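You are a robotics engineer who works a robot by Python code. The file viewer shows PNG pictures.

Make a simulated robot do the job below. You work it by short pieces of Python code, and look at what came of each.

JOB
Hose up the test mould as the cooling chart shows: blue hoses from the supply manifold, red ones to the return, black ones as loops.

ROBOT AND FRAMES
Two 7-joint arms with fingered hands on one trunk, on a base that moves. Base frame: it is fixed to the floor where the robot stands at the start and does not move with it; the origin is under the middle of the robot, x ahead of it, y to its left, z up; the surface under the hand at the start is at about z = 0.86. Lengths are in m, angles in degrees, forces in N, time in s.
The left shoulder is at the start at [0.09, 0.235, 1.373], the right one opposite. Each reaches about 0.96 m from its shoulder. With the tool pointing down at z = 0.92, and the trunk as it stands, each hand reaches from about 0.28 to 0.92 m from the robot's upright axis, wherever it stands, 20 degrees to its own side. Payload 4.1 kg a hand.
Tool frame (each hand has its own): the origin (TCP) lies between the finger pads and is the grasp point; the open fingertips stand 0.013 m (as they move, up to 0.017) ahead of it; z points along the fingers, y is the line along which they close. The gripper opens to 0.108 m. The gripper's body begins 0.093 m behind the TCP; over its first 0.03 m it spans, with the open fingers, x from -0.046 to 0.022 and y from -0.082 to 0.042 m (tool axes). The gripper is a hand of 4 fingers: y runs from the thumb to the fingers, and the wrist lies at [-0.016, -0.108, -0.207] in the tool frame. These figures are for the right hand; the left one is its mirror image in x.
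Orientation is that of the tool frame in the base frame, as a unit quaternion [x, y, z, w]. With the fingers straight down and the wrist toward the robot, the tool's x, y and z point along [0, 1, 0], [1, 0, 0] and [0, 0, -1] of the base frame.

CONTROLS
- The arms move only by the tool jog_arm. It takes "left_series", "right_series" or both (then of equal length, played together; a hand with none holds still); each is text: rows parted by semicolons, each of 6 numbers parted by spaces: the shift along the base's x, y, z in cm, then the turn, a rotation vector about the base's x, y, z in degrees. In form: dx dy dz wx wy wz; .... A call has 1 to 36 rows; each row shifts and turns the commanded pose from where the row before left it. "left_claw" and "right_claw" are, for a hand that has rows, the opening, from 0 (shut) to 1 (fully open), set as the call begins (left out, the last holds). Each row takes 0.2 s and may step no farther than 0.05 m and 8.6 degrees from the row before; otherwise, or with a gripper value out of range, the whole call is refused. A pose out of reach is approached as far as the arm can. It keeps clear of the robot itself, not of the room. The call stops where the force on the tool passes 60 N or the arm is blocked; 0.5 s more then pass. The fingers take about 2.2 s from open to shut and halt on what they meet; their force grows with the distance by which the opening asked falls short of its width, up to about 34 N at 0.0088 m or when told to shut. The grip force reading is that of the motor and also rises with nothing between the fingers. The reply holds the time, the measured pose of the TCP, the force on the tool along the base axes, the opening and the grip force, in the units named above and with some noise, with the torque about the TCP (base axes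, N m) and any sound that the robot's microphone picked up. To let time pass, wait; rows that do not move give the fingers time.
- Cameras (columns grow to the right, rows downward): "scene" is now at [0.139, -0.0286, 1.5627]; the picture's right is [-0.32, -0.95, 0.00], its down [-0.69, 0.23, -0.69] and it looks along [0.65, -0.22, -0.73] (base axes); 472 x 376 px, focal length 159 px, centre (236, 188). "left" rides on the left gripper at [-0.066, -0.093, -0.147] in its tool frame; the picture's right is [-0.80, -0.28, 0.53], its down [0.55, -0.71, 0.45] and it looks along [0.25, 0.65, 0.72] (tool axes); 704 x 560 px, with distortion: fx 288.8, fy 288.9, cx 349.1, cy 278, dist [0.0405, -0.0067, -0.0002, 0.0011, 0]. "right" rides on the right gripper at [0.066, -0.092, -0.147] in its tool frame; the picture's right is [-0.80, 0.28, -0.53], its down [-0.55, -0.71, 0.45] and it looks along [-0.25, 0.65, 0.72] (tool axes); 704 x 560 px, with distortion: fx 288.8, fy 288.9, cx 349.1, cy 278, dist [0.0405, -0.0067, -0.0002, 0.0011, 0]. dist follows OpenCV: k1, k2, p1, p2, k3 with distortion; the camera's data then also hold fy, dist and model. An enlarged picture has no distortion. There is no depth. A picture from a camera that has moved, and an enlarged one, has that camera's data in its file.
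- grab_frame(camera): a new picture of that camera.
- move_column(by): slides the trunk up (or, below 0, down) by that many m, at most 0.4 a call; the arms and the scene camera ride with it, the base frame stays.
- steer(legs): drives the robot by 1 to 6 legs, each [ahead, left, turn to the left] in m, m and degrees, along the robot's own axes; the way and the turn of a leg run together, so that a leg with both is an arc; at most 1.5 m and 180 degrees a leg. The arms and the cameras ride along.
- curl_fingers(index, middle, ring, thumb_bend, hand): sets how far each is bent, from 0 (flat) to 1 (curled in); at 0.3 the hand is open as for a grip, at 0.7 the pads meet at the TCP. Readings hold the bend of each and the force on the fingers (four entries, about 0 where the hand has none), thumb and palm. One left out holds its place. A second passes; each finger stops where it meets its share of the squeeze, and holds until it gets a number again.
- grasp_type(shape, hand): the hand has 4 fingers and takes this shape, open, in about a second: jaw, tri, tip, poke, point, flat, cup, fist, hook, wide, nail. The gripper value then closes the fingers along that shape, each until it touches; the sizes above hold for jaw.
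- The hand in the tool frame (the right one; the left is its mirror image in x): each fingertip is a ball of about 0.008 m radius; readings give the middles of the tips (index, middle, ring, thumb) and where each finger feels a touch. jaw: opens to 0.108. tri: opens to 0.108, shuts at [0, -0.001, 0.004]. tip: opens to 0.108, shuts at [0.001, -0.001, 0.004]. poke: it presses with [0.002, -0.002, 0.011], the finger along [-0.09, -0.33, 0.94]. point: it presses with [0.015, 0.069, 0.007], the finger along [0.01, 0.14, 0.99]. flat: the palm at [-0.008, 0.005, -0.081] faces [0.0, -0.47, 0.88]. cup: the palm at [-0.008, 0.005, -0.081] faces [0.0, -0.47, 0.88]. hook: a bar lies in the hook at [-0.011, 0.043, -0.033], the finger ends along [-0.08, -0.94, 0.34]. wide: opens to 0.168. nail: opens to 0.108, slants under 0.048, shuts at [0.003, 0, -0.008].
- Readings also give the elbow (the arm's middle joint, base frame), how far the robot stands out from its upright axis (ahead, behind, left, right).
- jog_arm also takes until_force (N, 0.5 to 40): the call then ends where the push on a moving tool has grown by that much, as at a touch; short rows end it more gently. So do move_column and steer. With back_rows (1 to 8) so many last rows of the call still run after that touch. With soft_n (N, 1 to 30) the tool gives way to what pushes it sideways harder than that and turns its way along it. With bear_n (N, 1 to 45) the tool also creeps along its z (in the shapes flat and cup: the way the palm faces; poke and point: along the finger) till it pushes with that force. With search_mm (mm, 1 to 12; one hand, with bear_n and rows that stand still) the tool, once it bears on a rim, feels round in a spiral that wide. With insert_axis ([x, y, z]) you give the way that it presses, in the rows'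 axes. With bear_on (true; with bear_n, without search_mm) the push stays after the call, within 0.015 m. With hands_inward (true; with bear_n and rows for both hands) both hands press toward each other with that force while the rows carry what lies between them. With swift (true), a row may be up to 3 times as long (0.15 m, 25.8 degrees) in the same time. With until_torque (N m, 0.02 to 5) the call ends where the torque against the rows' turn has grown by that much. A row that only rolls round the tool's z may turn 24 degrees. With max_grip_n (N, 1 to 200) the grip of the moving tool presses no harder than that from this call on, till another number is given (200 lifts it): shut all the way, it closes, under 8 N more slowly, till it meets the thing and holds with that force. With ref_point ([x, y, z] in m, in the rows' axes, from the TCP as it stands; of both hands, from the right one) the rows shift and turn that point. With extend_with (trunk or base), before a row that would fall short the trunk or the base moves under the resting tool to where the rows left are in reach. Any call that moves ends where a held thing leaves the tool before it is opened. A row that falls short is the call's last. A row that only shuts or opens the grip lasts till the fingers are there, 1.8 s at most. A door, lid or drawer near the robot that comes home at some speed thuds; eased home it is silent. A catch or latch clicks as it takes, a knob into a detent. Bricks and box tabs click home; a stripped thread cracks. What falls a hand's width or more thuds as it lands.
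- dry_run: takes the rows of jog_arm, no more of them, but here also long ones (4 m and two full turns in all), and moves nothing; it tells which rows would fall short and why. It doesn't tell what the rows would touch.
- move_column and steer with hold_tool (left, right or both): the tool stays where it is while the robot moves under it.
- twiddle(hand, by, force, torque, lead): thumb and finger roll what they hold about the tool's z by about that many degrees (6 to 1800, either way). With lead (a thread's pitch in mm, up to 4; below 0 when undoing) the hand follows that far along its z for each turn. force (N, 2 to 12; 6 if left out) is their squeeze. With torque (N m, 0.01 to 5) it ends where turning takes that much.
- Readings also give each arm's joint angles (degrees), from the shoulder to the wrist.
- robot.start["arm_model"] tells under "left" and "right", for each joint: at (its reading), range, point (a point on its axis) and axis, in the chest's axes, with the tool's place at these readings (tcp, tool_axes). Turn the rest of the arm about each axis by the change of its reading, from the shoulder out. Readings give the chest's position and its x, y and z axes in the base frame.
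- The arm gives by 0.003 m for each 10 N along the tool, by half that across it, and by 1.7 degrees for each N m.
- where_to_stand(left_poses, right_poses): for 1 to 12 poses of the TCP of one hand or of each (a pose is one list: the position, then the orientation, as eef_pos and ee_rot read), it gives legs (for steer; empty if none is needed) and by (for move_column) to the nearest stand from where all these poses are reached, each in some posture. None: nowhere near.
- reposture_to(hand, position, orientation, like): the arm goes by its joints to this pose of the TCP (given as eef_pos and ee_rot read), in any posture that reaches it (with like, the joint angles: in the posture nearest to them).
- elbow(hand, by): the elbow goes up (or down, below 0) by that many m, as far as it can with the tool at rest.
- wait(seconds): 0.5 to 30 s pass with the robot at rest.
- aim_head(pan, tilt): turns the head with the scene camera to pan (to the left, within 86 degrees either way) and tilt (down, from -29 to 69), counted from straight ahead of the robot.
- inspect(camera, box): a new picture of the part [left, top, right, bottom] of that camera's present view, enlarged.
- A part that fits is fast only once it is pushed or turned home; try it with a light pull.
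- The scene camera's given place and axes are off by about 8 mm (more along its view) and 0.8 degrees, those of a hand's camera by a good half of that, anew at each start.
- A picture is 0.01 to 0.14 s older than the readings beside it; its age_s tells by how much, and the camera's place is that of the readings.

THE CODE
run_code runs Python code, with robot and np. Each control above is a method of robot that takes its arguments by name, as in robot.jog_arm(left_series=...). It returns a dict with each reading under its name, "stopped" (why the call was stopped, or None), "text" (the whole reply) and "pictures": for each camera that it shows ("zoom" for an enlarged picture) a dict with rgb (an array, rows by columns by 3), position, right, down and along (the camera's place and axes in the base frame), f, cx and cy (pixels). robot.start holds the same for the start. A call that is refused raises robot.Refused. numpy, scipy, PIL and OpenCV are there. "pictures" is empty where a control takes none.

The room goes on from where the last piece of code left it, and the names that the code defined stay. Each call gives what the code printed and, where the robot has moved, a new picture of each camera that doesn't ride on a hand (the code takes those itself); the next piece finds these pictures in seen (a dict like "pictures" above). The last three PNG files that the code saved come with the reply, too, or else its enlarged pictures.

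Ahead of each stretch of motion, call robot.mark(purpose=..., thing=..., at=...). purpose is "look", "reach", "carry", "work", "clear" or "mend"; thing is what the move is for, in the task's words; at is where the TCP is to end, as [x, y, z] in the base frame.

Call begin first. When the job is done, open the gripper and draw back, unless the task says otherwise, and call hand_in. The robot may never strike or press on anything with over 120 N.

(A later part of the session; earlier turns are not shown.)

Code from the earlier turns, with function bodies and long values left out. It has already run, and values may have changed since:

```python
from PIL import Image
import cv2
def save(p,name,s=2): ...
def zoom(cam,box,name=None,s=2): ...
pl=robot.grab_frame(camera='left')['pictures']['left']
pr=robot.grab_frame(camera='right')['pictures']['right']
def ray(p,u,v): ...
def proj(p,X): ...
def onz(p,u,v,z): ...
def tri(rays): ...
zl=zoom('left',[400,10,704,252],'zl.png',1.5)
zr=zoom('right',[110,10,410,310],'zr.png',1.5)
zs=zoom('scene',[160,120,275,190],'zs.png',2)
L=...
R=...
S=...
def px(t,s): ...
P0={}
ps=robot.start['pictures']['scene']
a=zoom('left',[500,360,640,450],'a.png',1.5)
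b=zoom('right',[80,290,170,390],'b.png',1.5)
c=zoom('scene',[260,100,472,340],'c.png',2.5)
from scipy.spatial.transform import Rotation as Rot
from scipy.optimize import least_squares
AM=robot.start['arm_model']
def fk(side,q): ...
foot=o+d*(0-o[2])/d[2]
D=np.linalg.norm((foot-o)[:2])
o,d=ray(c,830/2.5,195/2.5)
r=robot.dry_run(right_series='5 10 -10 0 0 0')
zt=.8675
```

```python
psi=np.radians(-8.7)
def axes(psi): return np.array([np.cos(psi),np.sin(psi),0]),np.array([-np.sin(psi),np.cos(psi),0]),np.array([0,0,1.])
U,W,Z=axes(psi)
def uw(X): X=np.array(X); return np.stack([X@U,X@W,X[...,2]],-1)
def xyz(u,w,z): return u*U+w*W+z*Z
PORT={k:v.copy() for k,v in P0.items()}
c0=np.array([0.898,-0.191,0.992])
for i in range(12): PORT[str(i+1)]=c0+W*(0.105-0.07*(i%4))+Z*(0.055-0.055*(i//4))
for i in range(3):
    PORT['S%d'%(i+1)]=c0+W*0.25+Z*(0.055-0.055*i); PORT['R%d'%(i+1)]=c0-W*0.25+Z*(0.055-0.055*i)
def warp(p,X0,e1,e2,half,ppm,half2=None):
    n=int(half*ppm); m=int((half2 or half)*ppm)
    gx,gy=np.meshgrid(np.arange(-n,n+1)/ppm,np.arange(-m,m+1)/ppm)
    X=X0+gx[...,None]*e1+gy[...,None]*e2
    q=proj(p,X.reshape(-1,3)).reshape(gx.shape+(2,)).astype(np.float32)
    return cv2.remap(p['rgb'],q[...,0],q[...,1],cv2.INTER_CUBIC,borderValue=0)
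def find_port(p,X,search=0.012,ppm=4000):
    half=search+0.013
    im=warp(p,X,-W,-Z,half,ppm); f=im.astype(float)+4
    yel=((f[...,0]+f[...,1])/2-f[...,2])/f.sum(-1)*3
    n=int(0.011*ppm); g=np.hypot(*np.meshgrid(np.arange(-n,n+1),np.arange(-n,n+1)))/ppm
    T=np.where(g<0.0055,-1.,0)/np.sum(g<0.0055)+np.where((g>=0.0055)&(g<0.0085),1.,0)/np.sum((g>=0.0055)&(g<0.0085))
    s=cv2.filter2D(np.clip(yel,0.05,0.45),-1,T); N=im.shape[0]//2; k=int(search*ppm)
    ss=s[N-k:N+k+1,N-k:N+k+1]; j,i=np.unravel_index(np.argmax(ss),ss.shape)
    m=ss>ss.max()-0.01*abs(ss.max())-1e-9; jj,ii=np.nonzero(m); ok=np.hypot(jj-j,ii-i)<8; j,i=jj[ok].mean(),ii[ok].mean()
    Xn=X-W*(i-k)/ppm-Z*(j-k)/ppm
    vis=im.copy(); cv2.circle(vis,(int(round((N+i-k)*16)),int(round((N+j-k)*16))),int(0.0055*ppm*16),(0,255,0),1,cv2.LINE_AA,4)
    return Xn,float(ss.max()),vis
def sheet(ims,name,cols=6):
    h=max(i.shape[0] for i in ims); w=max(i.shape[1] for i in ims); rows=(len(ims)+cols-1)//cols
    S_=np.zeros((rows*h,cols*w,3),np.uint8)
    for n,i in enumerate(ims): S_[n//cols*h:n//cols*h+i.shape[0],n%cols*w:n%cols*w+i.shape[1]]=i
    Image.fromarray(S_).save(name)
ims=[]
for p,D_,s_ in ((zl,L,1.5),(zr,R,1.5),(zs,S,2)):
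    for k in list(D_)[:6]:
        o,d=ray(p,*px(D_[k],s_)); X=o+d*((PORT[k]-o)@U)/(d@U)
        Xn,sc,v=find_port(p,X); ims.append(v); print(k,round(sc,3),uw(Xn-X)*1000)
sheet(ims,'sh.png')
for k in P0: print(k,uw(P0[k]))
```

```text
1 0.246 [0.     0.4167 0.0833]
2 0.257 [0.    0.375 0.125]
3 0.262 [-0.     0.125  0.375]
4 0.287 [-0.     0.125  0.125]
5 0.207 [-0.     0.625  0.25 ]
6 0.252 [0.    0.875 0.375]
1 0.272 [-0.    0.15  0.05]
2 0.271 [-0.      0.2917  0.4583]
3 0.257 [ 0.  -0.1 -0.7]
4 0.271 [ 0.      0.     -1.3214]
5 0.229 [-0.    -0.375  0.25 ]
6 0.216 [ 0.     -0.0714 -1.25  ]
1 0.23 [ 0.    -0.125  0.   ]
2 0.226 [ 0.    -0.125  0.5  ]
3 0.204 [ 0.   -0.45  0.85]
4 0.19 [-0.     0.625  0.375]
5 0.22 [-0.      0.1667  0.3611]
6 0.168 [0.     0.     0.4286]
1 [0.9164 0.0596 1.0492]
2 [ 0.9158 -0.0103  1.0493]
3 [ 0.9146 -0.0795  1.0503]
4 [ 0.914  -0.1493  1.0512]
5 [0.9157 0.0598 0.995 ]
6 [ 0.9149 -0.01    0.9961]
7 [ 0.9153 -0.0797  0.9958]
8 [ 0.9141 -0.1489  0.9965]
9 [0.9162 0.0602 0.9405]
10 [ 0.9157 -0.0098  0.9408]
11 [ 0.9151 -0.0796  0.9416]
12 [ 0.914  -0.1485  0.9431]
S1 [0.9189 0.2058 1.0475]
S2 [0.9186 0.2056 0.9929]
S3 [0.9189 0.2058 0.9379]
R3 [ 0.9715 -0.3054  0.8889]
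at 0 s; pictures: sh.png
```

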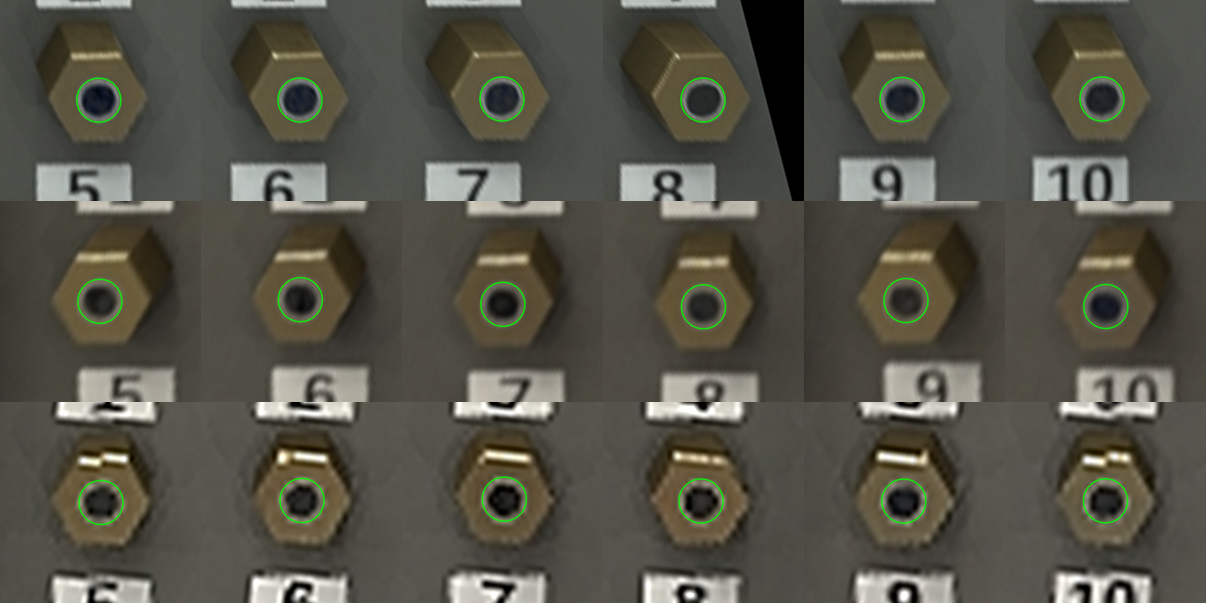

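```python
zh=zoom('scene',[150,150,305,250])
def topview(p,z=0.867,ppm=1500,c=(0.72,-0.06),half=0.38,half2=0.22,grid=True):
    im=warp(p,xyz(c[0],c[1],z),-W,-U,half,ppm,half2).copy()
    if grid:
        n=int(half*ppm); m=int(half2*ppm)
        for w in np.arange(-0.6,0.6,0.05):
            x=int(round(n-(w-c[1])*ppm))
            if 0<=x<im.shape[1]: cv2.line(im,(x,0),(x,10),(255,255,0),1); cv2.putText(im,'%.2f'%w,(x-15,22),0,0.35,(255,255,0),1)
        for u in np.arange(0.3,1.2,0.05):
            y=int(round(m-(u-c[0])*ppm))
            if 0<=y<im.shape[0]: cv2.line(im,(0,y),(10,y),(255,255,0),1); cv2.putText(im,'%.2f'%u,(12,y+4),0,0.35,(255,255,0),1)
    return im
Image.fromarray(topview(zh)).save('t1.png')
Image.fromarray(topview(pr)).save('t2.png')
Image.fromarray(topview(pl)).save('t3.png')
```

```text
at 0 s; pictures: t1.png, t2.png, t3.png
```

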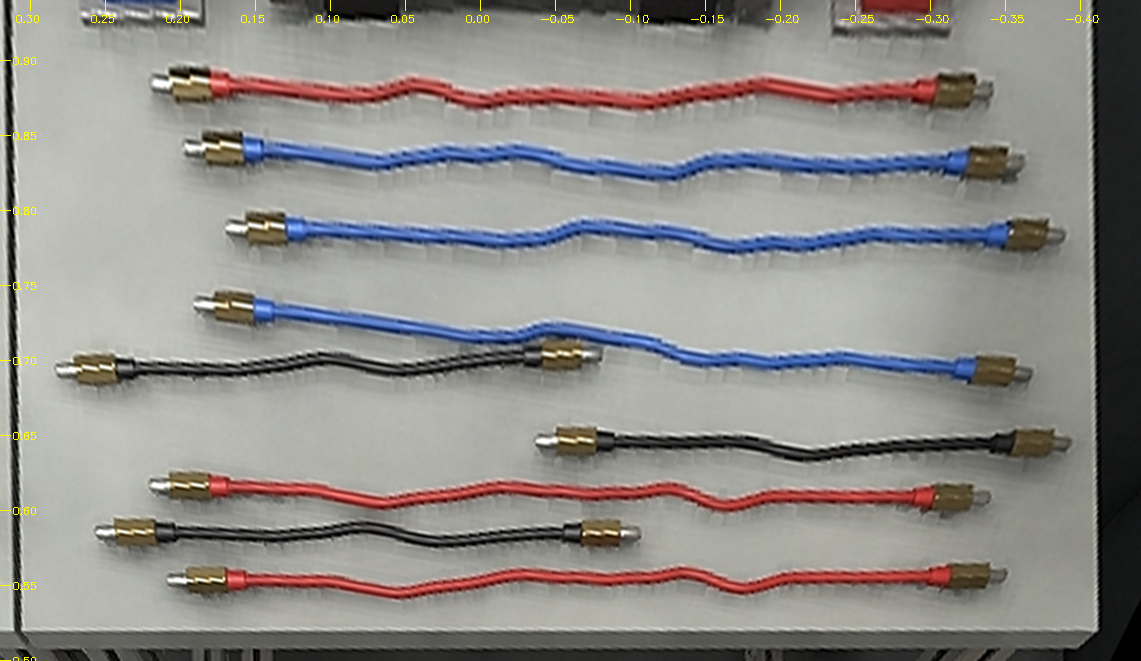

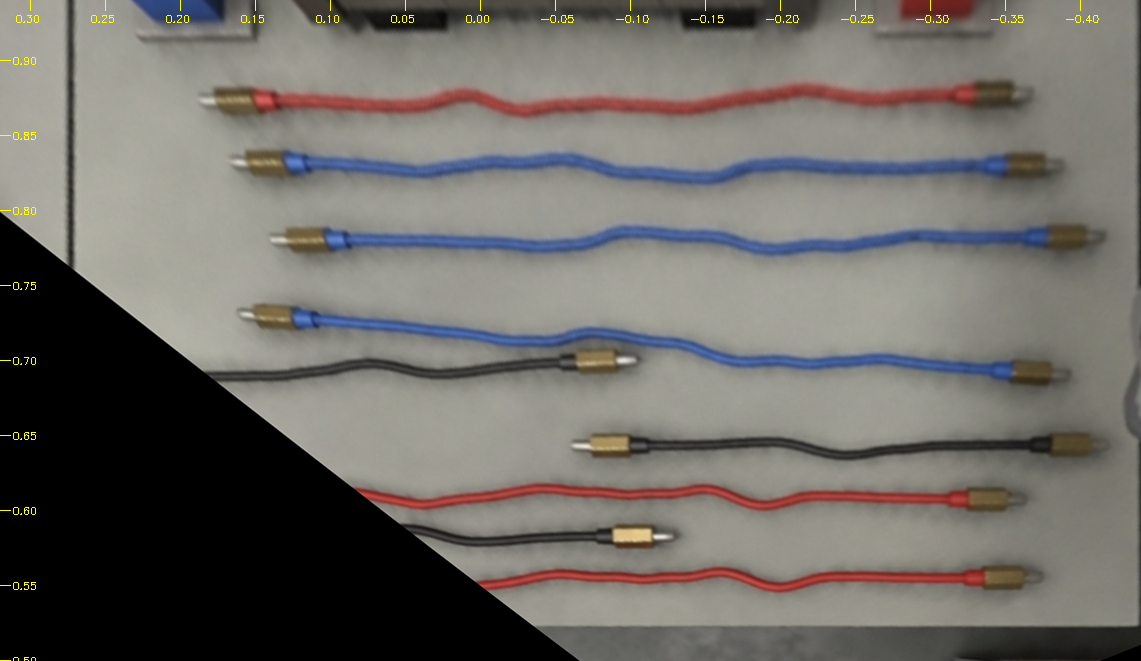

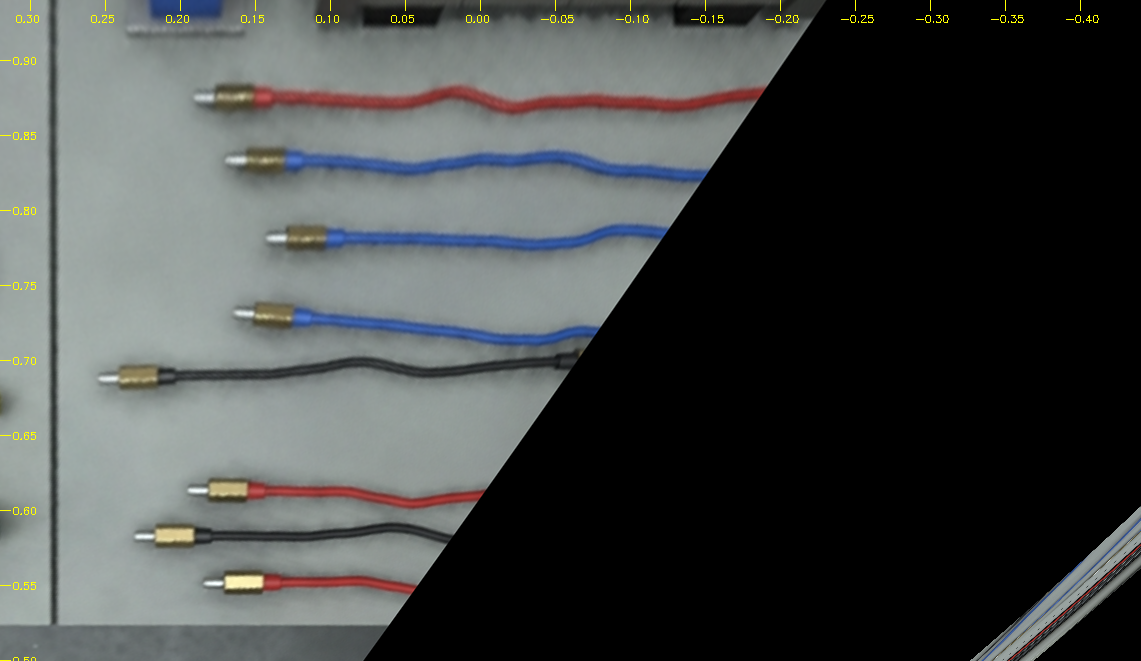

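```python
HOSE={'H1':((.875,.163),(.877,-.342)),'H2':((.833,.143),(.831,-.363)),'H3':((.781,.115),(.782,-.39)),'H4':((.730,.138),(.692,-.367)),'H5':((.689,.228),(.70,-.077)),'H6':((.644,-.087),(.644,-.393)),'H7':((.613,.168),(.608,-.338)),'H8':((.583,.203),(.583,-.101)),'H9':((.552,.157),(.556,-.349))}
def toolR(side,a,th=40,roll=0):
    a=np.array(a,float); a/=np.linalg.norm(a); n=Z-a*(a@Z); n/=np.linalg.norm(n); t=np.radians(th)
    z=-np.cos(t)*n+np.sin(t)*a; r=np.cos(t)*a+np.sin(t)*n
    x=r if side=='left' else -r
    Rm=np.stack([x,np.cross(z,x),z],1)
    # roll>0 lifts the wrist over the plug
    return Rot.from_rotvec(a*np.radians(roll)*(1 if side=='left' else -1)).as_matrix()@Rm
print(uw(toolR('left',U,40,30)@np.array([0.016,-.108,-.207])),uw(toolR('right',U,40,30)@np.array([-0.016,-.108,-.207])))
RNG=np.array(AM['left']['range']); QM=RNG.mean(1); QH=(RNG[:,1]-RNG[:,0])/2
def chest_of(ub,wb,hd,zc):
    return xyz(ub,wb,zc),Rot.from_euler('z',np.degrees(psi)+hd,degrees=True).as_matrix()
def ik(side,p,Rm,ch,q0,wq=0.02,qref=None,elbw=None):
    pc=ch[1].T@(p-ch[0]); Rc=ch[1].T@Rm
    qref=np.array([30,20,0,80,0,0,0.]) if qref is None else np.array(qref)
    def f(q):
        P,Rr,pts=fk(side,q)
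        r=[(P-pc)*100,Rot.from_matrix(Rr@Rc.T).as_rotvec()*20,wq*(q-qref)/QH*np.array([1,3,1,1,1,1,1]),0.15*((q-QM)/QH)**6]
        if elbw is not None: r.append([max(0,elbw-(ch[0]+ch[1]@pts[3])@W)*20])
        return np.concatenate(r)
    s=least_squares(f,np.clip(q0,RNG[:,0]+1,RNG[:,1]-1),bounds=(RNG[:,0],RNG[:,1]),max_nfev=60)
    P,Rr,pts=fk(side,s.x)
    return s.x,np.linalg.norm(P-pc),uw(ch[0]+pts@ch[1].T)
PAIRS=[('12','R3'),('10','11'),('S3','7'),('S2','9'),('6','R2'),('1','5'),('8','4'),('S1','2'),('3','R1')]
def study(ub,wb,hd,zc,th=40,roll=0):
    ch=chest_of(ub,wb,hd,zc)
    for si,side in enumerate(('left','right')):
        q=np.array([30,20,0,80,0,0,0.])
        for h in ('H1','H3','H5','H6','H8','H9'):
            qq,e,pts=ik(side,xyz(*HOSE[h][si],.868),toolR(side,W if si==0 else -W,th),ch,q,wq=0.1)
            print(side,h,np.round(qq),round(e*1000,1),np.round(pts[3],2))
        for k in (('12','S3','S1','4','10'),('R3','R1','9','1','11'))[si]:
            qq,e,pts=ik(side,PORT[k]-U*.015,toolR(side,U,th,roll),ch,q,wq=0.1)
            print(side,k,np.round(qq),round(e*1000,1),np.round(pts[3],2))
study(0.2,0.11,-10,1.36)
```

```text
[-0.1208  0.0091  0.2002] [-0.1208 -0.0091  0.2002]
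left H1 [ 34.   7. -49.  65. -21. -92.  47.] 0.0 [0.54 0.29 1.06]
left H3 [  25.   -1.  -48.   73.  -33. -100.   44.] 0.0 [0.48 0.26 1.02]
left H5 [  2.   4. -40.  98. -48. -95.  31.] 0.0 [0.34 0.33 0.98]
left H6 [  45.  -18.  -84.   56.    6. -115.   78.] 0.0 [0.5  0.12 1.1 ]
left H8 [-11.  -0. -47. 104. -60. -96.  33.] 0.0 [0.25 0.32 0.98]
left H9 [-13.  -5. -52. 100. -65. -98.  35.] 0.0 [0.23 0.29 0.99]
left 12 [ 57.   9. -74.  65.  18. -35.  -2.] 0.0 [0.63 0.25 1.16]
left S3 [ 25.  43. -42. 103.  40. -40. -44.] 0.1 [0.52 0.53 1.11]
left S1 [ 25.  35. -22. 113.  44. -64. -51.] 0.1 [0.53 0.49 1.09]
left 4 [ 60.  12. -63.  79.  25. -50. -11.] 0.0 [0.65 0.26 1.18]
left 10 [ 38.  20. -53.  87.  21. -44. -27.] 0.0 [0.58 0.37 1.09]
right H1 [ 30.  17. -30.  63. -20. -59.  20.] 0.0 [ 0.44 -0.25  1.06]
right H3 [ 15.  18. -17.  82. -22. -59.   7.] 0.0 [ 0.34 -0.26  1.01]
right H5 [ 14.   6. -53.  91. -37. -91.  31.] 0.0 [ 0.34 -0.17  0.99]
right H6 [ -4.  18. -14. 104. -24. -61.   2.] 0.0 [ 0.2  -0.25  0.99]
right H8 [ -5.   8. -52. 106. -50. -88.  25.] 0.0 [ 0.2  -0.16  0.98]
right H9 [-17.  18. -18. 116. -31. -62.   5.] 0.0 [ 0.11 -0.23  1.  ]
right R3 [ 44.  44. -52.  46. -52.  49.  40.] 0.1 [ 0.46 -0.39  1.18]
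right R1 [ 55.  57. -69.  61. -40.  44.  48.] 0.1 [ 0.45 -0.44  1.28]
right 9 [ 48.  23. -64.  85.  47. -34. -46.] 0.0 [ 0.52 -0.27  1.14]
right 1 [ 48.  21. -48.  95.  47. -54. -49.] 0.0 [ 0.52 -0.26  1.14]
right 11 [ 56.  40. -81.  67. -50.  19.  62.] 0.0 [ 0.51 -0.36  1.22]
at 0 s; pictures: none, as the robot has not moved
```

```python
study(0.2,0.07,0,1.36,40,25)
print()
study(0.17,0.07,0,1.42,40,25)
```

```text
left H1 [ 43.   6. -64.  61.  -9. -89.  52.] 0.0 [0.54 0.29 1.09]
left H3 [ 30.  -1. -57.  71. -27. -97.  46.] 0.0 [0.47 0.26 1.03]
left H5 [  6.   6. -46.  96. -44. -93.  30.] 0.0 [0.33 0.32 0.98]
left H6 [  53.  -19.  -98.   61.   22. -113.   85.] 0.0 [0.51 0.12 1.13]
left H8 [ -8.   3. -52. 104. -57. -93.  30.] 0.0 [0.23 0.3  0.98]
left H9 [-11.  -2. -56. 100. -62. -95.  32.] 0.0 [0.21 0.27 0.98]
left 12 [ 75.  -9. -93.  47.  48. -45. -18.] 0.0 [0.6  0.15 1.23]
left S3 [ 34.  24. -42.  94.  28. -67. -59.] 0.0 [0.51 0.42 1.08]
left S1 [ 39.  24. -35. 104.  32. -83. -59.] 0.0 [0.54 0.42 1.11]
left 4 [ 79.  -2. -80.  62.  47. -59. -21.] 0.0 [0.63 0.18 1.28]
left 10 [ 52.   8. -63.  75.  24. -63. -36.] 0.0 [0.58 0.29 1.13]
right H1 [ 21.  18. -18.  73. -25. -64.  16.] 0.0 [ 0.44 -0.27  1.03]
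right H3 [  6.  18. -10.  91. -26. -63.   7.] 0.0 [ 0.34 -0.28  1.  ]
right H5 [  9.   5. -47.  93. -43. -94.  32.] 0.0 [ 0.35 -0.18  0.99]
right H6 [-13.  18. -10. 110. -28. -64.   6.] 0.0 [ 0.2  -0.28  1.  ]
right H8 [-10.   6. -49. 107. -55. -91.  28.] 0.0 [ 0.22 -0.19  0.98]
right H9 [-26.  18. -17. 120. -37. -64.  13.] 0.0 [ 0.12 -0.27  1.02]
right R3 [ 30.  53. -41.  94.  55. -50. -74.] 0.1 [ 0.46 -0.44  1.17]
right R1 [  83.   73. -112.  104.   61.  -18.  -41.] 0.0 [ 0.52 -0.46  1.43]
right 9 [ 45.  20. -58.  88.  26. -64. -43.] 0.0 [ 0.56 -0.23  1.12]
right 1 [ 50.  22. -51.  98.  32. -78. -43.] 0.0 [ 0.59 -0.24  1.15]
right 11 [ 32.  27. -40.  96.  30. -67. -62.] 0.0 [ 0.5  -0.3   1.08]

left H1 [ 52.   2. -84.  40.   9. -74.  64.] 0.0 [0.54 0.25 1.18]
left H3 [ 40.   2. -75.  57.  -7. -90.  63.] 0.0 [0.49 0.26 1.13]
left H5 [ 12.   9. -51.  83. -37. -88.  42.] 0.0 [0.34 0.34 1.05]
left H6 [  54.  -23. -109.   45.   30.  -98.   87.] 3.4 [0.47 0.1  1.19]
left H8 [ -2.   5. -53.  92. -50. -90.  40.] 0.0 [0.24 0.32 1.04]
left H9 [ -4.   1. -57.  89. -54. -93.  43.] 0.0 [0.23 0.29 1.04]
left 12 [  76.  -22. -128.   21.   88.  -24.  -28.] 11.9 [0.53 0.08 1.28]
left S3 [ 38.  24. -51.  80.  30. -54. -57.] 0.0 [0.5  0.42 1.16]
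left S1 [ 39.  23. -37.  93.  31. -73. -62.] 0.0 [0.51 0.41 1.16]
left 4 [ 80.  -8. -91.  44.  56. -45. -25.] 0.0 [0.58 0.14 1.33]
left 10 [ 55.   5. -72.  58.  29. -48. -35.] 0.0 [0.56 0.26 1.2 ]
right H1 [ 27.  18. -24.  54. -26. -53.  28.] 0.0 [ 0.44 -0.26  1.11]
right H3 [ 11.  18. -13.  75. -29. -54.  17.] 0.0 [ 0.34 -0.28  1.07]
right H5 [ 15.   8. -53.  81. -35. -89.  44.] 0.0 [ 0.36 -0.19  1.06]
right H6 [ -9.  18. -12.  96. -32. -56.  14.] 0.0 [ 0.2  -0.28  1.05]
right H8 [ -4.   9. -50.  96. -50. -87.  38.] 0.0 [ 0.23 -0.2   1.04]
right H9 [-21.  17. -18. 106. -40. -58.  20.] 0.0 [ 0.12 -0.27  1.07]
right R3 [ 36.  49. -52.  80.  59. -39. -78.] 0.1 [ 0.46 -0.42  1.23]
right R1 [ 49.  63. -65.  93.  65. -39. -65.] 0.1 [ 0.48 -0.46  1.33]
right 9 [ 48.  18. -65.  73.  29. -51. -41.] 0.0 [ 0.54 -0.22  1.18]
right 1 [ 50.  20. -55.  86.  31. -67. -45.] 0.0 [ 0.56 -0.23  1.2 ]
right 11 [ 38.  29. -53.  82.  34. -52. -57.] 0.0 [ 0.5  -0.3   1.17]
at 0 s; pictures: none, as the robot has not moved
```

```python
from scipy.spatial.transform import Slerp
def fkj(side,q):
    m=AM[side]; Rm=np.eye(3); t=np.zeros(3); pts=[]; ax=[]
    for i in range(7):
        a=np.array(m['axis'][i]); a=a/np.linalg.norm(a); p=np.array(m['point'][i])
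        pts.append(Rm@p+t); ax.append(Rm@a)
        Ri=cv2.Rodrigues(a*np.radians(q[i]-m['at'][i]))[0]
        t=Rm@(p-Ri@p)+t; Rm=Rm@Ri
    P=Rm@np.array(m['tcp'])+t; pts=np.array(pts); ax=np.array(ax)
    return P,Rm@np.array(m['tool_axes']).T,pts,np.vstack([np.cross(ax,P-pts).T,ax.T])
def step_ik(side,q,p,Rm,ch,it=6):
    pc=ch[1].T@(p-ch[0]); Rc=ch[1].T@Rm; q=np.array(q,float)
    for _ in range(it):
        P,Rr,pts,J=fkj(side,q); e=np.r_[pc-P,Rot.from_matrix(Rc@Rr.T).as_rotvec()]
        if np.abs(e).max()<2e-4: break
        q=np.clip(q+np.degrees(J.T@np.linalg.solve(J@J.T+1e-4*np.eye(6),e)),RNG[:,0],RNG[:,1])
    P,Rr,pts,J=fkj(side,q)
    return q,np.linalg.norm(P-pc),uw(ch[0]+pts@ch[1].T)
def shelf_clear(pts):
    best=9
    for a,b,ra,rb in ((1,3,.07,.085),(3,5,.075,.05)):
        for t in np.linspace(0,1,8):
            X=pts[a]*(1-t)+pts[b]*t
            best=min(best,np.hypot(max(X[0]-.48,0),max(X[1]+.44,0))-(ra*(1-t)+rb*t))
    return best
def sim(side,q,poses,ch,n=16):
    cl=9;em=0;mm=999
    for (p0,R0),(p1,R1) in zip(poses[:-1],poses[1:]):
        sl=Slerp([0,1],Rot.from_matrix([R0,R1]))
        for t in np.linspace(0,1,n+1)[1:]:
            q,e,pts=step_ik(side,q,p0*(1-t)+p1*t,sl(t).as_matrix(),ch)
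            cl=min(cl,shelf_clear(pts)); em=max(em,e); mm=min(mm,np.min(QH-np.abs(q-QM)))
    return q,cl,em,mm,pts
for st in [(0.2,0.07,0,1.36),(0.22,0.12,-8,1.36),(0.22,0.15,-15,1.33)]:
    ch=chest_of(*st); print(st)
    for h,k in (('H1','R3'),('H7','R2'),('H9','R1'),('H8','4')):
        a0=(xyz(*HOSE[h][1],.868),toolR('right',-W))
        q,e,pts=ik('right',*a0,ch,np.array([30,20,0,80,0,-60,0.]),wq=0.1)
        for roll in (0,25,50,70):
            q2,cl,em,mm,pts=sim('right',q,[a0,(PORT[k]-U*.015,toolR('right',U,40,roll))],ch)
            print(h,k,roll,np.round(q2),'clear %.3f err %.3f margin %.0f'%(cl,em,mm),np.round(pts[3],2))
```

```text
(0.2, 0.07, 0, 1.36)
H1 R3 0 [  41.   64.  -57.   84.  115.  -28. -105.] clear -0.085 err 0.000 margin 43 [ 0.48 -0.48  1.25]
H1 R3 25 [ 34.  57. -48.  94.  56. -45. -70.] clear -0.085 err 0.000 margin 42 [ 0.47 -0.45  1.2 ]
H1 R3 50 [ 33.  46. -47.  94.  29. -67. -69.] clear -0.052 err 0.000 margin 42 [ 0.48 -0.41  1.15]
H1 R3 70 [ 33.  38. -51.  88.  11. -79. -72.] clear -0.007 err 0.000 margin 36 [ 0.5  -0.36  1.12]
H7 R2 0 [ 45.  69. -59.  91. 113. -28. -98.] clear -0.085 err 0.000 margin 26 [ 0.47 -0.49  1.29]
H7 R2 25 [ 35.  59. -44. 100.  59. -51. -69.] clear -0.085 err 0.000 margin 27 [ 0.47 -0.47  1.21]
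H7 R2 50 [ 34.  48. -43. 100.  32. -74. -70.] clear -0.062 err 0.000 margin 29 [ 0.49 -0.42  1.16]
H7 R2 70 [ 35.  40. -47.  95.  13. -86. -75.] clear -0.020 err 0.000 margin 29 [ 0.5  -0.37  1.13]
H9 R1 0 [ 43.  72. -50.  96. 106. -34. -89.] clear -0.085 err 0.000 margin 20 [ 0.46 -0.5   1.3 ]
H9 R1 25 [ 36.  61. -38. 104.  62. -58. -69.] clear -0.085 err 0.000 margin 20 [ 0.47 -0.47  1.23]
H9 R1 50 [ 36.  49. -39. 104.  36. -81. -71.] clear -0.071 err 0.000 margin 22 [ 0.5  -0.42  1.18]
H9 R1 70 [ 37.  42. -44. 100.  17. -92. -77.] clear -0.029 err 0.000 margin 23 [ 0.51 -0.38  1.15]
H8 4 0 [ 41.  58. -48. 106.  69. -38. -55.] clear -0.085 err 0.000 margin 21 [ 0.49 -0.45  1.23]
H8 4 25 [ 38.  42. -37. 107.  44. -73. -59.] clear -0.020 err 0.000 margin 25 [ 0.52 -0.38  1.15]
H8 4 50 [ 40.  30. -40. 102.  23. -94. -68.] clear 0.057 err 0.000 margin 20 [ 0.54 -0.31  1.12]
H8 4 70 [  41.   23.  -46.   94.    7. -102.  -75.] clear 0.102 err 0.000 margin 12 [ 0.55 -0.27  1.11]
(0.22, 0.12, -8, 1.36)
H1 R3 0 [  46.   57.  -57.   75.  119.  -37. -114.] clear -0.085 err 0.000 margin 43 [ 0.47 -0.43  1.24]
H1 R3 25 [ 43.  54. -58.  89.  65. -42. -78.] clear -0.066 err 0.000 margin 42 [ 0.46 -0.42  1.22]
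H1 R3 50 [ 40.  45. -56.  90.  33. -62. -71.] clear -0.026 err 0.000 margin 42 [ 0.47 -0.38  1.17]
H1 R3 70 [ 39.  37. -58.  85.  14. -74. -73.] clear 0.015 err 0.000 margin 41 [ 0.48 -0.34  1.13]
H7 R2 0 [  46.   60.  -53.   82.  113.  -40. -104.] clear -0.085 err 0.000 margin 29 [ 0.45 -0.44  1.26]
H7 R2 25 [ 42.  55. -48.  94.  65. -51. -78.] clear -0.077 err 0.000 margin 30 [ 0.45 -0.43  1.22]
H7 R2 50 [ 40.  45. -48.  96.  35. -70. -75.] clear -0.031 err 0.000 margin 31 [ 0.47 -0.38  1.17]
H7 R2 70 [ 39.  38. -51.  91.  15. -81. -78.] clear 0.008 err 0.000 margin 31 [ 0.48 -0.35  1.14]
H9 R1 0 [ 46.  62. -46.  87. 107. -44. -97.] clear -0.085 err 0.000 margin 22 [ 0.44 -0.45  1.27]
H9 R1 25 [ 43.  56. -43.  98.  67. -58. -77.] clear -0.085 err 0.000 margin 23 [ 0.45 -0.43  1.23]
H9 R1 50 [ 42.  47. -44. 100.  38. -77. -76.] clear -0.041 err 0.000 margin 25 [ 0.48 -0.39  1.19]
H9 R1 70 [ 41.  39. -48.  97.  18. -87. -80.] clear -0.002 err 0.000 margin 26 [ 0.49 -0.35  1.16]
H8 4 0 [ 49.  56. -57. 102.  80. -35. -64.] clear -0.071 err 0.000 margin 22 [ 0.48 -0.42  1.25]
H8 4 25 [ 43.  42. -44. 104.  49. -68. -62.] clear -0.008 err 0.000 margin 25 [ 0.5  -0.36  1.18]
H8 4 50 [ 44.  30. -46. 101.  27. -89. -69.] clear 0.062 err 0.000 margin 24 [ 0.52 -0.3   1.14]
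H8 4 70 [ 45.  23. -51.  94.  10. -98. -76.] clear 0.107 err 0.000 margin 16 [ 0.54 -0.26  1.12]
(0.22, 0.15, -15, 1.33)
H1 R3 0 [  52.   48.  -52.   67.  114.  -48. -115.] clear -0.052 err 0.000 margin 42 [ 0.45 -0.39  1.2 ]
H1 R3 25 [ 52.  48. -61.  83.  73. -45. -86.] clear -0.035 err 0.000 margin 42 [ 0.45 -0.39  1.2 ]
H1 R3 50 [ 49.  41. -61.  86.  39. -60. -75.] clear -0.004 err 0.000 margin 42 [ 0.46 -0.36  1.16]
H1 R3 70 [ 48.  35. -65.  82.  20. -71. -75.] clear 0.031 err 0.000 margin 42 [ 0.47 -0.32  1.14]
H7 R2 0 [  49.   48.  -41.   74.  103.  -54. -105.] clear -0.068 err 0.000 margin 29 [ 0.44 -0.39  1.2 ]
H7 R2 25 [ 48.  46. -46.  87.  68. -58. -87.] clear -0.039 err 0.000 margin 30 [ 0.44 -0.39  1.18]
H7 R2 50 [ 47.  40. -49.  90.  39. -71. -81.] clear -0.002 err 0.000 margin 30 [ 0.46 -0.35  1.15]
H7 R2 70 [ 46.  34. -54.  87.  19. -79. -83.] clear 0.031 err 0.000 margin 31 [ 0.47 -0.32  1.13]
H9 R1 0 [ 50.  50. -36.  78. 100. -59. -99.] clear -0.073 err 0.000 margin 22 [ 0.44 -0.4   1.21]
H9 R1 25 [ 50.  47. -40.  90.  69. -65. -86.] clear -0.045 err 0.000 margin 23 [ 0.45 -0.39  1.2 ]
H9 R1 50 [ 49.  41. -45.  94.  41. -78. -83.] clear -0.010 err 0.000 margin 25 [ 0.47 -0.36  1.17]
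H9 R1 70 [ 49.  35. -51.  92.  22. -86. -85.] clear 0.022 err 0.000 margin 25 [ 0.48 -0.33  1.15]
H8 4 0 [ 52.  47. -48.  95.  84. -47. -74.] clear -0.033 err 0.000 margin 22 [ 0.46 -0.38  1.2 ]
H8 4 25 [ 50.  36. -43.  99.  54. -71. -69.] clear 0.023 err 0.000 margin 25 [ 0.48 -0.33  1.16]
H8 4 50 [ 50.  26. -47.  97.  31. -89. -73.] clear 0.081 err 0.000 margin 23 [ 0.51 -0.28  1.13]
H8 4 70 [ 51.  20. -54.  91.  14. -97. -79.] clear 0.120 err 0.000 margin 16 [ 0.52 -0.24  1.12]
at 0 s; pictures: none, as the robot has not moved
```

```python
import time,itertools
def manifold(side,p,Rm,ch,seed=None,step=10,n=9):
    q,e,pts=ik(side,p,Rm,ch,np.array([30,10,-30,80,0,-70,20.]) if seed is None else seed,wq=0.1)
    if e>0.002: return []
    q,e,pts=step_ik(side,q,p,Rm,ch)
    out=[(q,pts)]
    for sg in (1,-1):
        qq=q.copy(); prev=None
        for i in range(n):
            J=fkj(side,qq)[3]; v=np.linalg.svd(J)[2][-1]
            if prev is None: v=v*sg*np.sign(v[2])
            elif v@prev<0: v=-v
            prev=v; qq,e,pts=step_ik(side,qq+v*step,p,Rm,ch)
            if e>0.001 or np.min(QH-np.abs(qq-QM))<1: break
            out=out+[(qq,pts)] if sg>0 else [(qq,pts)]+out
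    return out
def marg(q): return np.min(QH-np.abs(q-QM))
t0=time.time()
for st in [(0.15,0.12,-10,1.33),(0.15,0.17,-15,1.33),(0.13,0.12,-12,1.28),(0.17,0.2,-20,1.33),(0.17,0.12,-12,1.40)]:
    ch=chest_of(*st); s=str(st)+' '
    for h in ('H1','H3','H6','H8','H9'):
        m=manifold('left',xyz(*HOSE[h][0],.868),toolR('left',W),ch); s+='L%s %s; '%(h,round(max(marg(q) for q,_ in m)) if m else '--')
    for k,ro in (('12',0),('12',15),('4',0)):
        m=manifold('left',PORT[k]-U*.01,toolR('left',U,40,ro),ch); s+='L%s/%d %s; '%(k,ro,round(max(marg(q) for q,_ in m)) if m else '--')
    for h in ('H1','H3','H5'):
        m=manifold('right',xyz(*HOSE[h][1],.868),toolR('right',-W),ch); s+='R%s %s; '%(h,round(max(marg(q) for q,_ in m)) if m else '--')
    print(s)
    for h,k in (('H1','R3'),('H9','R1')):
        a0=(xyz(*HOSE[h][1],.868),toolR('right',-W)); m=manifold('right',*a0,ch)
        for ro in (25,45):
            print('   ',k,ro,[(int(q[2]),)+tuple(np.round(sim('right',q,[a0,(PORT[k]-U*.01,toolR('right',U,40,ro))],ch,10)[1:3],3).tolist()) for q,_ in m[::3]])
print(time.time()-t0)
```

```text
(0.15, 0.12, -10, 1.33) LH1 32; LH3 17; LH6 9; LH8 16; LH9 14; L12/0 32; L12/15 25; L4/0 40; RH1 58; RH3 52; RH5 26; 
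    R3 25 [(-96, -0.018, 0.0), (-74, -0.028, 0.011), (-53, -0.033, 0.0), (-32, -0.021, 0.0), (-11, 0.022, 0.0), (10, 0.088, 0.0), (32, 0.155, 0.0)]
    R3 45 [(-96, 0.01, 0.0), (-74, -0.006, 0.0), (-53, -0.01, 0.0), (-32, 0.006, 0.0), (-11, 0.053, 0.0), (10, 0.126, 0.0), (32, 0.202, 0.0)]
    R1 25 [(-64, -0.085, 0.0), (-46, -0.085, 0.0), (-30, -0.082, 0.0), (-16, -0.045, 0.0), (-4, 0.01, 0.0), (9, 0.068, 0.0)]
    R1 45 [(-64, -0.085, 0.0), (-46, -0.085, 0.0), (-30, -0.056, 0.0), (-16, -0.015, 0.0), (-4, 0.039, 0.0), (9, 0.097, 0.0)]
(0.15, 0.17, -15, 1.33) LH1 29; LH3 16; LH6 5; LH8 13; LH9 11; L12/0 31; L12/15 22; L4/0 40; RH1 48; RH3 61; RH5 29; 
    R3 25 [(-107, 0.04, 0.0), (-85, 0.031, 0.009), (-62, 0.026, 0.0), (-40, 0.032, 0.0), (-18, 0.068, 0.0), (3, 0.121, 0.0), (26, 0.167, 0.0)]
    R3 45 [(-107, 0.068, 0.073), (-85, 0.051, 0.0), (-62, 0.045, 0.0), (-40, 0.054, 0.0), (-18, 0.091, 0.0), (3, 0.153, 0.0), (26, 0.213, 0.0)]
    R1 25 [(-63, -0.072, 0.0), (-45, -0.059, 0.0), (-28, -0.038, 0.0), (-14, -0.0, 0.0), (-1, 0.053, 0.0), (13, 0.109, 0.0)]
    R1 45 [(-63, -0.062, 0.0), (-45, -0.044, 0.0), (-28, -0.016, 0.0), (-14, 0.025, 0.0), (-1, 0.077, 0.0), (13, 0.134, 0.0)]
(0.13, 0.12, -12, 1.28) LH1 25; LH3 16; LH6 14; LH8 13; LH9 11; L12/0 38; L12/15 31; L4/0 44; RH1 56; RH3 50; RH5 22; 
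    R3 25 [(-99, -0.009, 0.0), (-77, -0.022, 0.0), (-56, -0.025, 0.0), (-35, -0.007, 0.0), (-14, 0.038, 0.0), (7, 0.1, 0.0), (29, 0.159, 0.0)]
    R3 45 [(-99, 0.017, 0.138), (-77, 0.001, 0.0), (-56, -0.001, 0.0), (-35, 0.018, 0.0), (-14, 0.064, 0.0), (7, 0.133, 0.0), (29, 0.203, 0.0)]
    R1 25 [(-64, -0.085, 0.0), (-46, -0.085, 0.0), (-30, -0.07, 0.0), (-17, -0.024, 0.0), (-4, 0.036, 0.0), (8, 0.091, 0.0)]
    R1 45 [(-64, -0.085, 0.0), (-46, -0.083, 0.0), (-30, -0.05, 0.0), (-17, -0.001, 0.0), (-4, 0.058, 0.0), (8, 0.116, 0.0)]
(0.17, 0.2, -20, 1.33) LH1 23; LH3 15; LH6 5; LH8 12; LH9 9; L12/0 36; L12/15 28; L4/0 44; RH1 44; RH3 64; RH5 30; 
    R3 25 [(-116, 0.067, 0.0), (-93, 0.062, 0.0), (-70, 0.055, 0.024), (-48, 0.057, 0.0), (-26, 0.087, 0.0), (-3, 0.134, 0.0), (19, 0.171, 0.0)]
    R3 45 [(-116, 0.099, 0.033), (-93, 0.081, 0.121), (-70, 0.072, 0.0), (-48, 0.075, 0.0), (-26, 0.105, 0.0), (-3, 0.161, 0.0), (19, 0.216, 0.0)]
    R1 25 [(-64, -0.046, 0.0), (-45, -0.035, 0.0), (-29, -0.014, 0.0), (-15, 0.023, 0.0), (-1, 0.076, 0.0), (13, 0.123, 0.0)]
    R1 45 [(-64, -0.038, 0.0), (-45, -0.02, 0.0), (-29, 0.006, 0.0), (-15, 0.046, 0.0), (-1, 0.097, 0.0), (13, 0.153, 0.0)]
(0.17, 0.12, -12, 1.4) LH1 33; LH3 21; LH6 5; LH8 21; LH9 17; L12/0 30; L12/15 23; L4/0 40; RH1 47; RH3 58; RH5 28; 
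    R3 25 [(-111, -0.002, 0.0), (-89, -0.006, 0.0), (-66, -0.013, 0.0), (-44, -0.015, 0.0), (-22, 0.003, 0.0), (0, 0.058, 0.0), (21, 0.129, 0.0)]
    R3 45 [(-111, 0.047, 0.004), (-89, 0.021, 0.0), (-66, 0.009, 0.0), (-44, 0.009, 0.0), (-22, 0.04, 0.0), (0, 0.105, 0.0), (21, 0.183, 0.0)]
    R1 25 [(-71, -0.085, 0.024), (-52, -0.085, 0.0), (-35, -0.082, 0.0), (-20, -0.057, 0.0), (-6, -0.015, 0.0), (6, 0.04, 0.0)]
    R1 45 [(-71, -0.085, 0.0), (-52, -0.076, 0.0), (-35, -0.054, 0.0), (-20, -0.02, 0.0), (-6, 0.025, 0.0), (6, 0.077, 0.0)]
25.13837170600891
at 0 s; pictures: none, as the robot has not moved
```

```python
from scipy.optimize import minimize
ZT=0.86
CAL={c_:np.zeros(6) for c_ in ('scene','left','right')}
def corr(p,x=None):
    x=CAL[p['cam']] if x is None else x
    raw=p.get('raw',p)
    M=np.stack([raw['right'],raw['down'],raw['along']],1); u_,_,vt=np.linalg.svd(M); M=u_@vt
    M2=M@cv2.Rodrigues(np.array(x[:3]))[0]
    q=dict(raw); q['raw']=raw; q['position']=np.array(raw['position'])+M@x[3:]; q['right'],q['down'],q['along']=M2.T
    return q
SIZE={'scene':(472,376),'left':(704,560),'right':(704,560)}
def grab(cam):
    p=robot.grab_frame(camera=cam)['pictures'][cam]; p['cam']=cam; return corr(p)
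def czoom(cam,box):
    p=robot.inspect(camera=cam,box=[float(x) for x in box])['pictures']['zoom']; p['cam']=cam; return corr(p)
def zoom_at(full,X,size=0.09,minw=None):
    cam=full['cam']; Wd,Hd=SIZE[cam]
    d=(X-full['position'])@full['along']
    if d<0.03: return None
    c_=proj(full,X)
    if not(4<c_[0]<Wd-4 and 4<c_[1]<Hd-4): return None
    w=min(max(minw or Wd/6,size*full['f']/d),Wd); h=w*Hd/Wd
    x0=np.clip(c_[0]-w/2,0,Wd-w); y0=np.clip(c_[1]-h/2,0,Hd-h)
    return czoom(cam,[round(x0),round(y0),round(x0+w),round(y0+h)])
def brass(im):
    f=im.astype(float)+3; return (f[...,1]-f[...,2])/f.mean(-1)
HL=0.013; HR=0.0081
def hexpts(C,a,rollang=0):
    n=Z-a*(a@Z); n/=np.linalg.norm(n); s=np.cross(n,a)
    return np.array([C+a*l+HR*(np.cos(t)*s+np.sin(t)*n) for l in (-HL,HL) for t in np.radians(np.arange(6)*60+rollang)])
def find_plug(p,X,yaw,search=0.012,ppm=4000):
    half=0.034; im=warp(p,X,-W,-U,half,ppm); N=im.shape[0]//2
    m=(cv2.GaussianBlur(brass(im),(0,0),1.0)>0.19).astype(np.uint8); m=cv2.morphologyEx(m,cv2.MORPH_CLOSE,np.ones((7,7),np.uint8)); m=cv2.morphologyEx(m,cv2.MORPH_OPEN,np.ones((5,5),np.uint8))
    n,lab,st,ce=cv2.connectedComponentsWithStats(m)
    cand=[(np.hypot(*(ce[i]-N)),i) for i in range(1,n) if st[i,4]>1500*(ppm/4000)**2]
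    if not cand or min(cand)[0]>search*ppm: return None,None,0,im
    i=min(cand)[1]; hull=cv2.convexHull(np.argwhere(lab==i)[:,::-1].astype(np.int32)); M_=np.zeros(m.shape,np.uint8); cv2.fillConvexPoly(M_,hull,1); M_=cv2.GaussianBlur(M_.astype(np.float32),(0,0),1.5)
    o=p['position']
    def poly(x):
        C=X-W*x[0]/ppm-U*x[1]/ppm; a=U*np.cos(np.radians(x[2]))+W*np.sin(np.radians(x[2]))
        P=hexpts(C,a); P=o+(P-o)*((X[2]-o[2])/(P[:,2]-o[2]))[:,None]
        q=np.stack([N-(P-X)@W*ppm,N-(P-X)@U*ppm],1); return cv2.convexHull((q*16).astype(np.int32)),C
    def cost(x):
        T=np.zeros(m.shape,np.uint8); cv2.fillConvexPoly(T,poly(x)[0],255,cv2.LINE_AA,4); T=cv2.GaussianBlur(T.astype(np.float32)/255,(0,0),1.5)
        return ((T-M_)**2).sum()/M_.sum()
    x0=np.r_[ce[i]-N,yaw]
    s=minimize(cost,x0,method='Nelder-Mead',options=dict(initial_simplex=[x0,x0+[2,0,0],x0+[0,2,0],x0+[0,0,6]],xatol=.1,fatol=1e-4))
    h,C=poly(s.x); vis=im.copy(); cv2.polylines(vis,[h],True,(0,255,0),1,cv2.LINE_AA,4)
    return C,s.x[2],1-s.fun,vis[40:-40,10:-10]
PLUG={}
for h,(l_,r_) in HOSE.items():
    PLUG[h+'L']=[xyz(*l_,ZT+.007),90.]; PLUG[h+'R']=[xyz(*r_,ZT+.007),-90.]
OBS=[]; VIEW=[0]
def addobs(p,key,X,view):
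    d=X-p['position']; xy=np.array([d@p['right'],d@p['down']])/(d@p['along'])
    raw={k:p['raw'][k] for k in ('position','right','down','along','cam')}
    OBS.append(dict(raw=raw,cam=p['cam'],key=key,xy=xy,dist=np.linalg.norm(d),view=view))
def survey(cam,ports,plugs,search=0.012,off=np.zeros(3),add=True,minport=0.13):
    full=grab(cam); VIEW[0]+=1; ims=[]; res={}
    for k in ports:
        z_=zoom_at(full,PORT[k]+off)
        if z_ is None: continue
        X,sc,v=find_port(z_,PORT[k]+off,search); v=cv2.resize(v,(150,150))
        ok=sc>minport
        cv2.putText(v,'%s %.2f'%(k,sc),(2,12),0,.45,(255,255,0) if ok else (255,0,0),1); ims.append(v)
        if ok:
            res[k]=np.round(uw(X-PORT[k])[1:]*1000,1).tolist()
            if add: addobs(z_,k,X,VIEW[0])
    for k in plugs:
        z_=zoom_at(full,PLUG[k][0]+off)
        if z_ is None: continue
        X,yaw,sc,v=find_plug(z_,PLUG[k][0]+off,PLUG[k][1],search); v=cv2.resize(v,(190,150)); ok=sc>0.93
        cv2.putText(v,'%s %.2f'%(k,sc),(2,12),0,.45,(255,255,0) if ok else (255,0,0),1); ims.append(v)
        if ok:
            res[k]=np.round(uw(X-PLUG[k][0])[:2]*1000,1).tolist()+[round(yaw,1)]
            if add: addobs(z_,k,X,VIEW[0])
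    if ims: sheet(ims,'sv_%s.png'%cam,6)
    print(cam,'view',VIEW[0],res); return res
ALLP=list(PORT); ALLG=list(PLUG)
survey('left',ALLP,ALLG); survey('right',[k for k in ALLP if k not in('R1','R2')],ALLG); survey('scene',ALLP,ALLG,off=W*0.024+Z*0.003);
```

```text
left view 1 {'1': [0.0, -1.0], '2': [0.0, -0.8], '3': [-0.1, -0.4], '4': [-0.1, -0.1], '5': [-0.1, -0.6], '6': [0.0, -0.2], '7': [0.0, 0.0], '8': [0.1, 0.4], '9': [-0.1, 0.0], '10': [0.0, 0.4], '11': [0.1, 0.6], '12': [0.4, 1.0], 'S1': [0.1, -1.7], 'S2': [-0.2, -1.3], 'S3': [-0.4, -0.9], 'H1L': [-0.9, 0.5, np.float64(89.5)], 'H2L': [-0.8, 0.2, np.float64(89.1)], 'H4L': [-1.1, -0.2, np.float64(84.9)], 'H5L': [-1.4, -0.4, np.float64(92.5)], 'H7L': [-0.2, 0.2, np.float64(89.1)], 'H8L': [-0.5, 0.6, np.float64(90.5)], 'H9L': [-0.4, 0.6, np.float64(90.6)]}
right view 2 {'1': [-0.7, -1.3], '2': [-0.5, -0.9], '3': [-0.3, -0.4], '4': [-0.1, -0.1], '5': [-0.9, -1.2], '6': [-0.8, -0.8], '7': [-0.6, -0.4], '8': [-0.4, 0.1], '9': [-1.3, -1.1], '10': [-1.1, -0.7], '11': [-0.9, -0.2], '12': [-0.8, 0.2], 'S1': [-1.0, -2.3], 'S2': [-1.2, -2.2], 'S3': [-1.3, -2.3], 'R3': [-0.4, 1.1], 'H1L': [-2.1, -3.4, np.float64(89.4)], 'H1R': [0.3, -1.0, np.float64(-90.8)], 'H2R': [-1.4, -1.3, np.float64(-91.6)], 'H4R': [-0.8, -1.0, np.float64(-95.1)], 'H5R': [-1.2, -2.1, np.float64(-86.6)], 'H6L': [-1.0, -0.8, np.float64(90.7)], 'H6R': [-0.4, -0.2, np.float64(-90.7)], 'H7R': [-0.8, -0.3, np.float64(-91.1)], 'H8R': [-0.2, -2.3, np.float64(-89.8)], 'H9R': [-0.9, -0.0, np.float64(-90.1)]}
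scene view 3 {'1': [21.3, 7.2], '2': [21.2, 6.2], '3': [21.3, 5.1], '4': [21.5, 3.9], '5': [22.5, 7.5], '6': [22.5, 6.4], '7': [22.6, 5.8], '8': [22.9, 4.4], '9': [23.9, 7.6], '10': [23.9, 6.6], '11': [24.0, 5.7], '12': [24.3, 4.8], 'S1': [21.9, 9.5], 'S2': [23.4, 9.6], 'S3': [24.6, 9.6], 'R3': [25.4, 2.8], 'R1': [22.4, 1.7], 'R2': [23.9, 2.4], 'H2L': [3.7, 26.9, np.float64(90.9)], 'H3L': [3.0, 26.7, np.float64(92.8)], 'H5L': [1.7, 25.9, np.float64(92.4)], 'H5R': [0.1, 22.8, np.float64(-88.2)], 'H6L': [-0.8, 22.6, np.float64(90.6)], 'H6R': [-2.3, 27.3, np.float64(-90.4)], 'H7L': [0.5, 24.1, np.float64(90.1)], 'H8L': [-0.3, 25.0, np.float64(91.1)], 'H8R': [-1.0, 21.1, np.float64(-90.5)], 'H9L': [-1.1, 23.5, np.float64(91.2)]}
at 0 s; pictures: sv_left.png, sv_right.png, sv_scene.png
```

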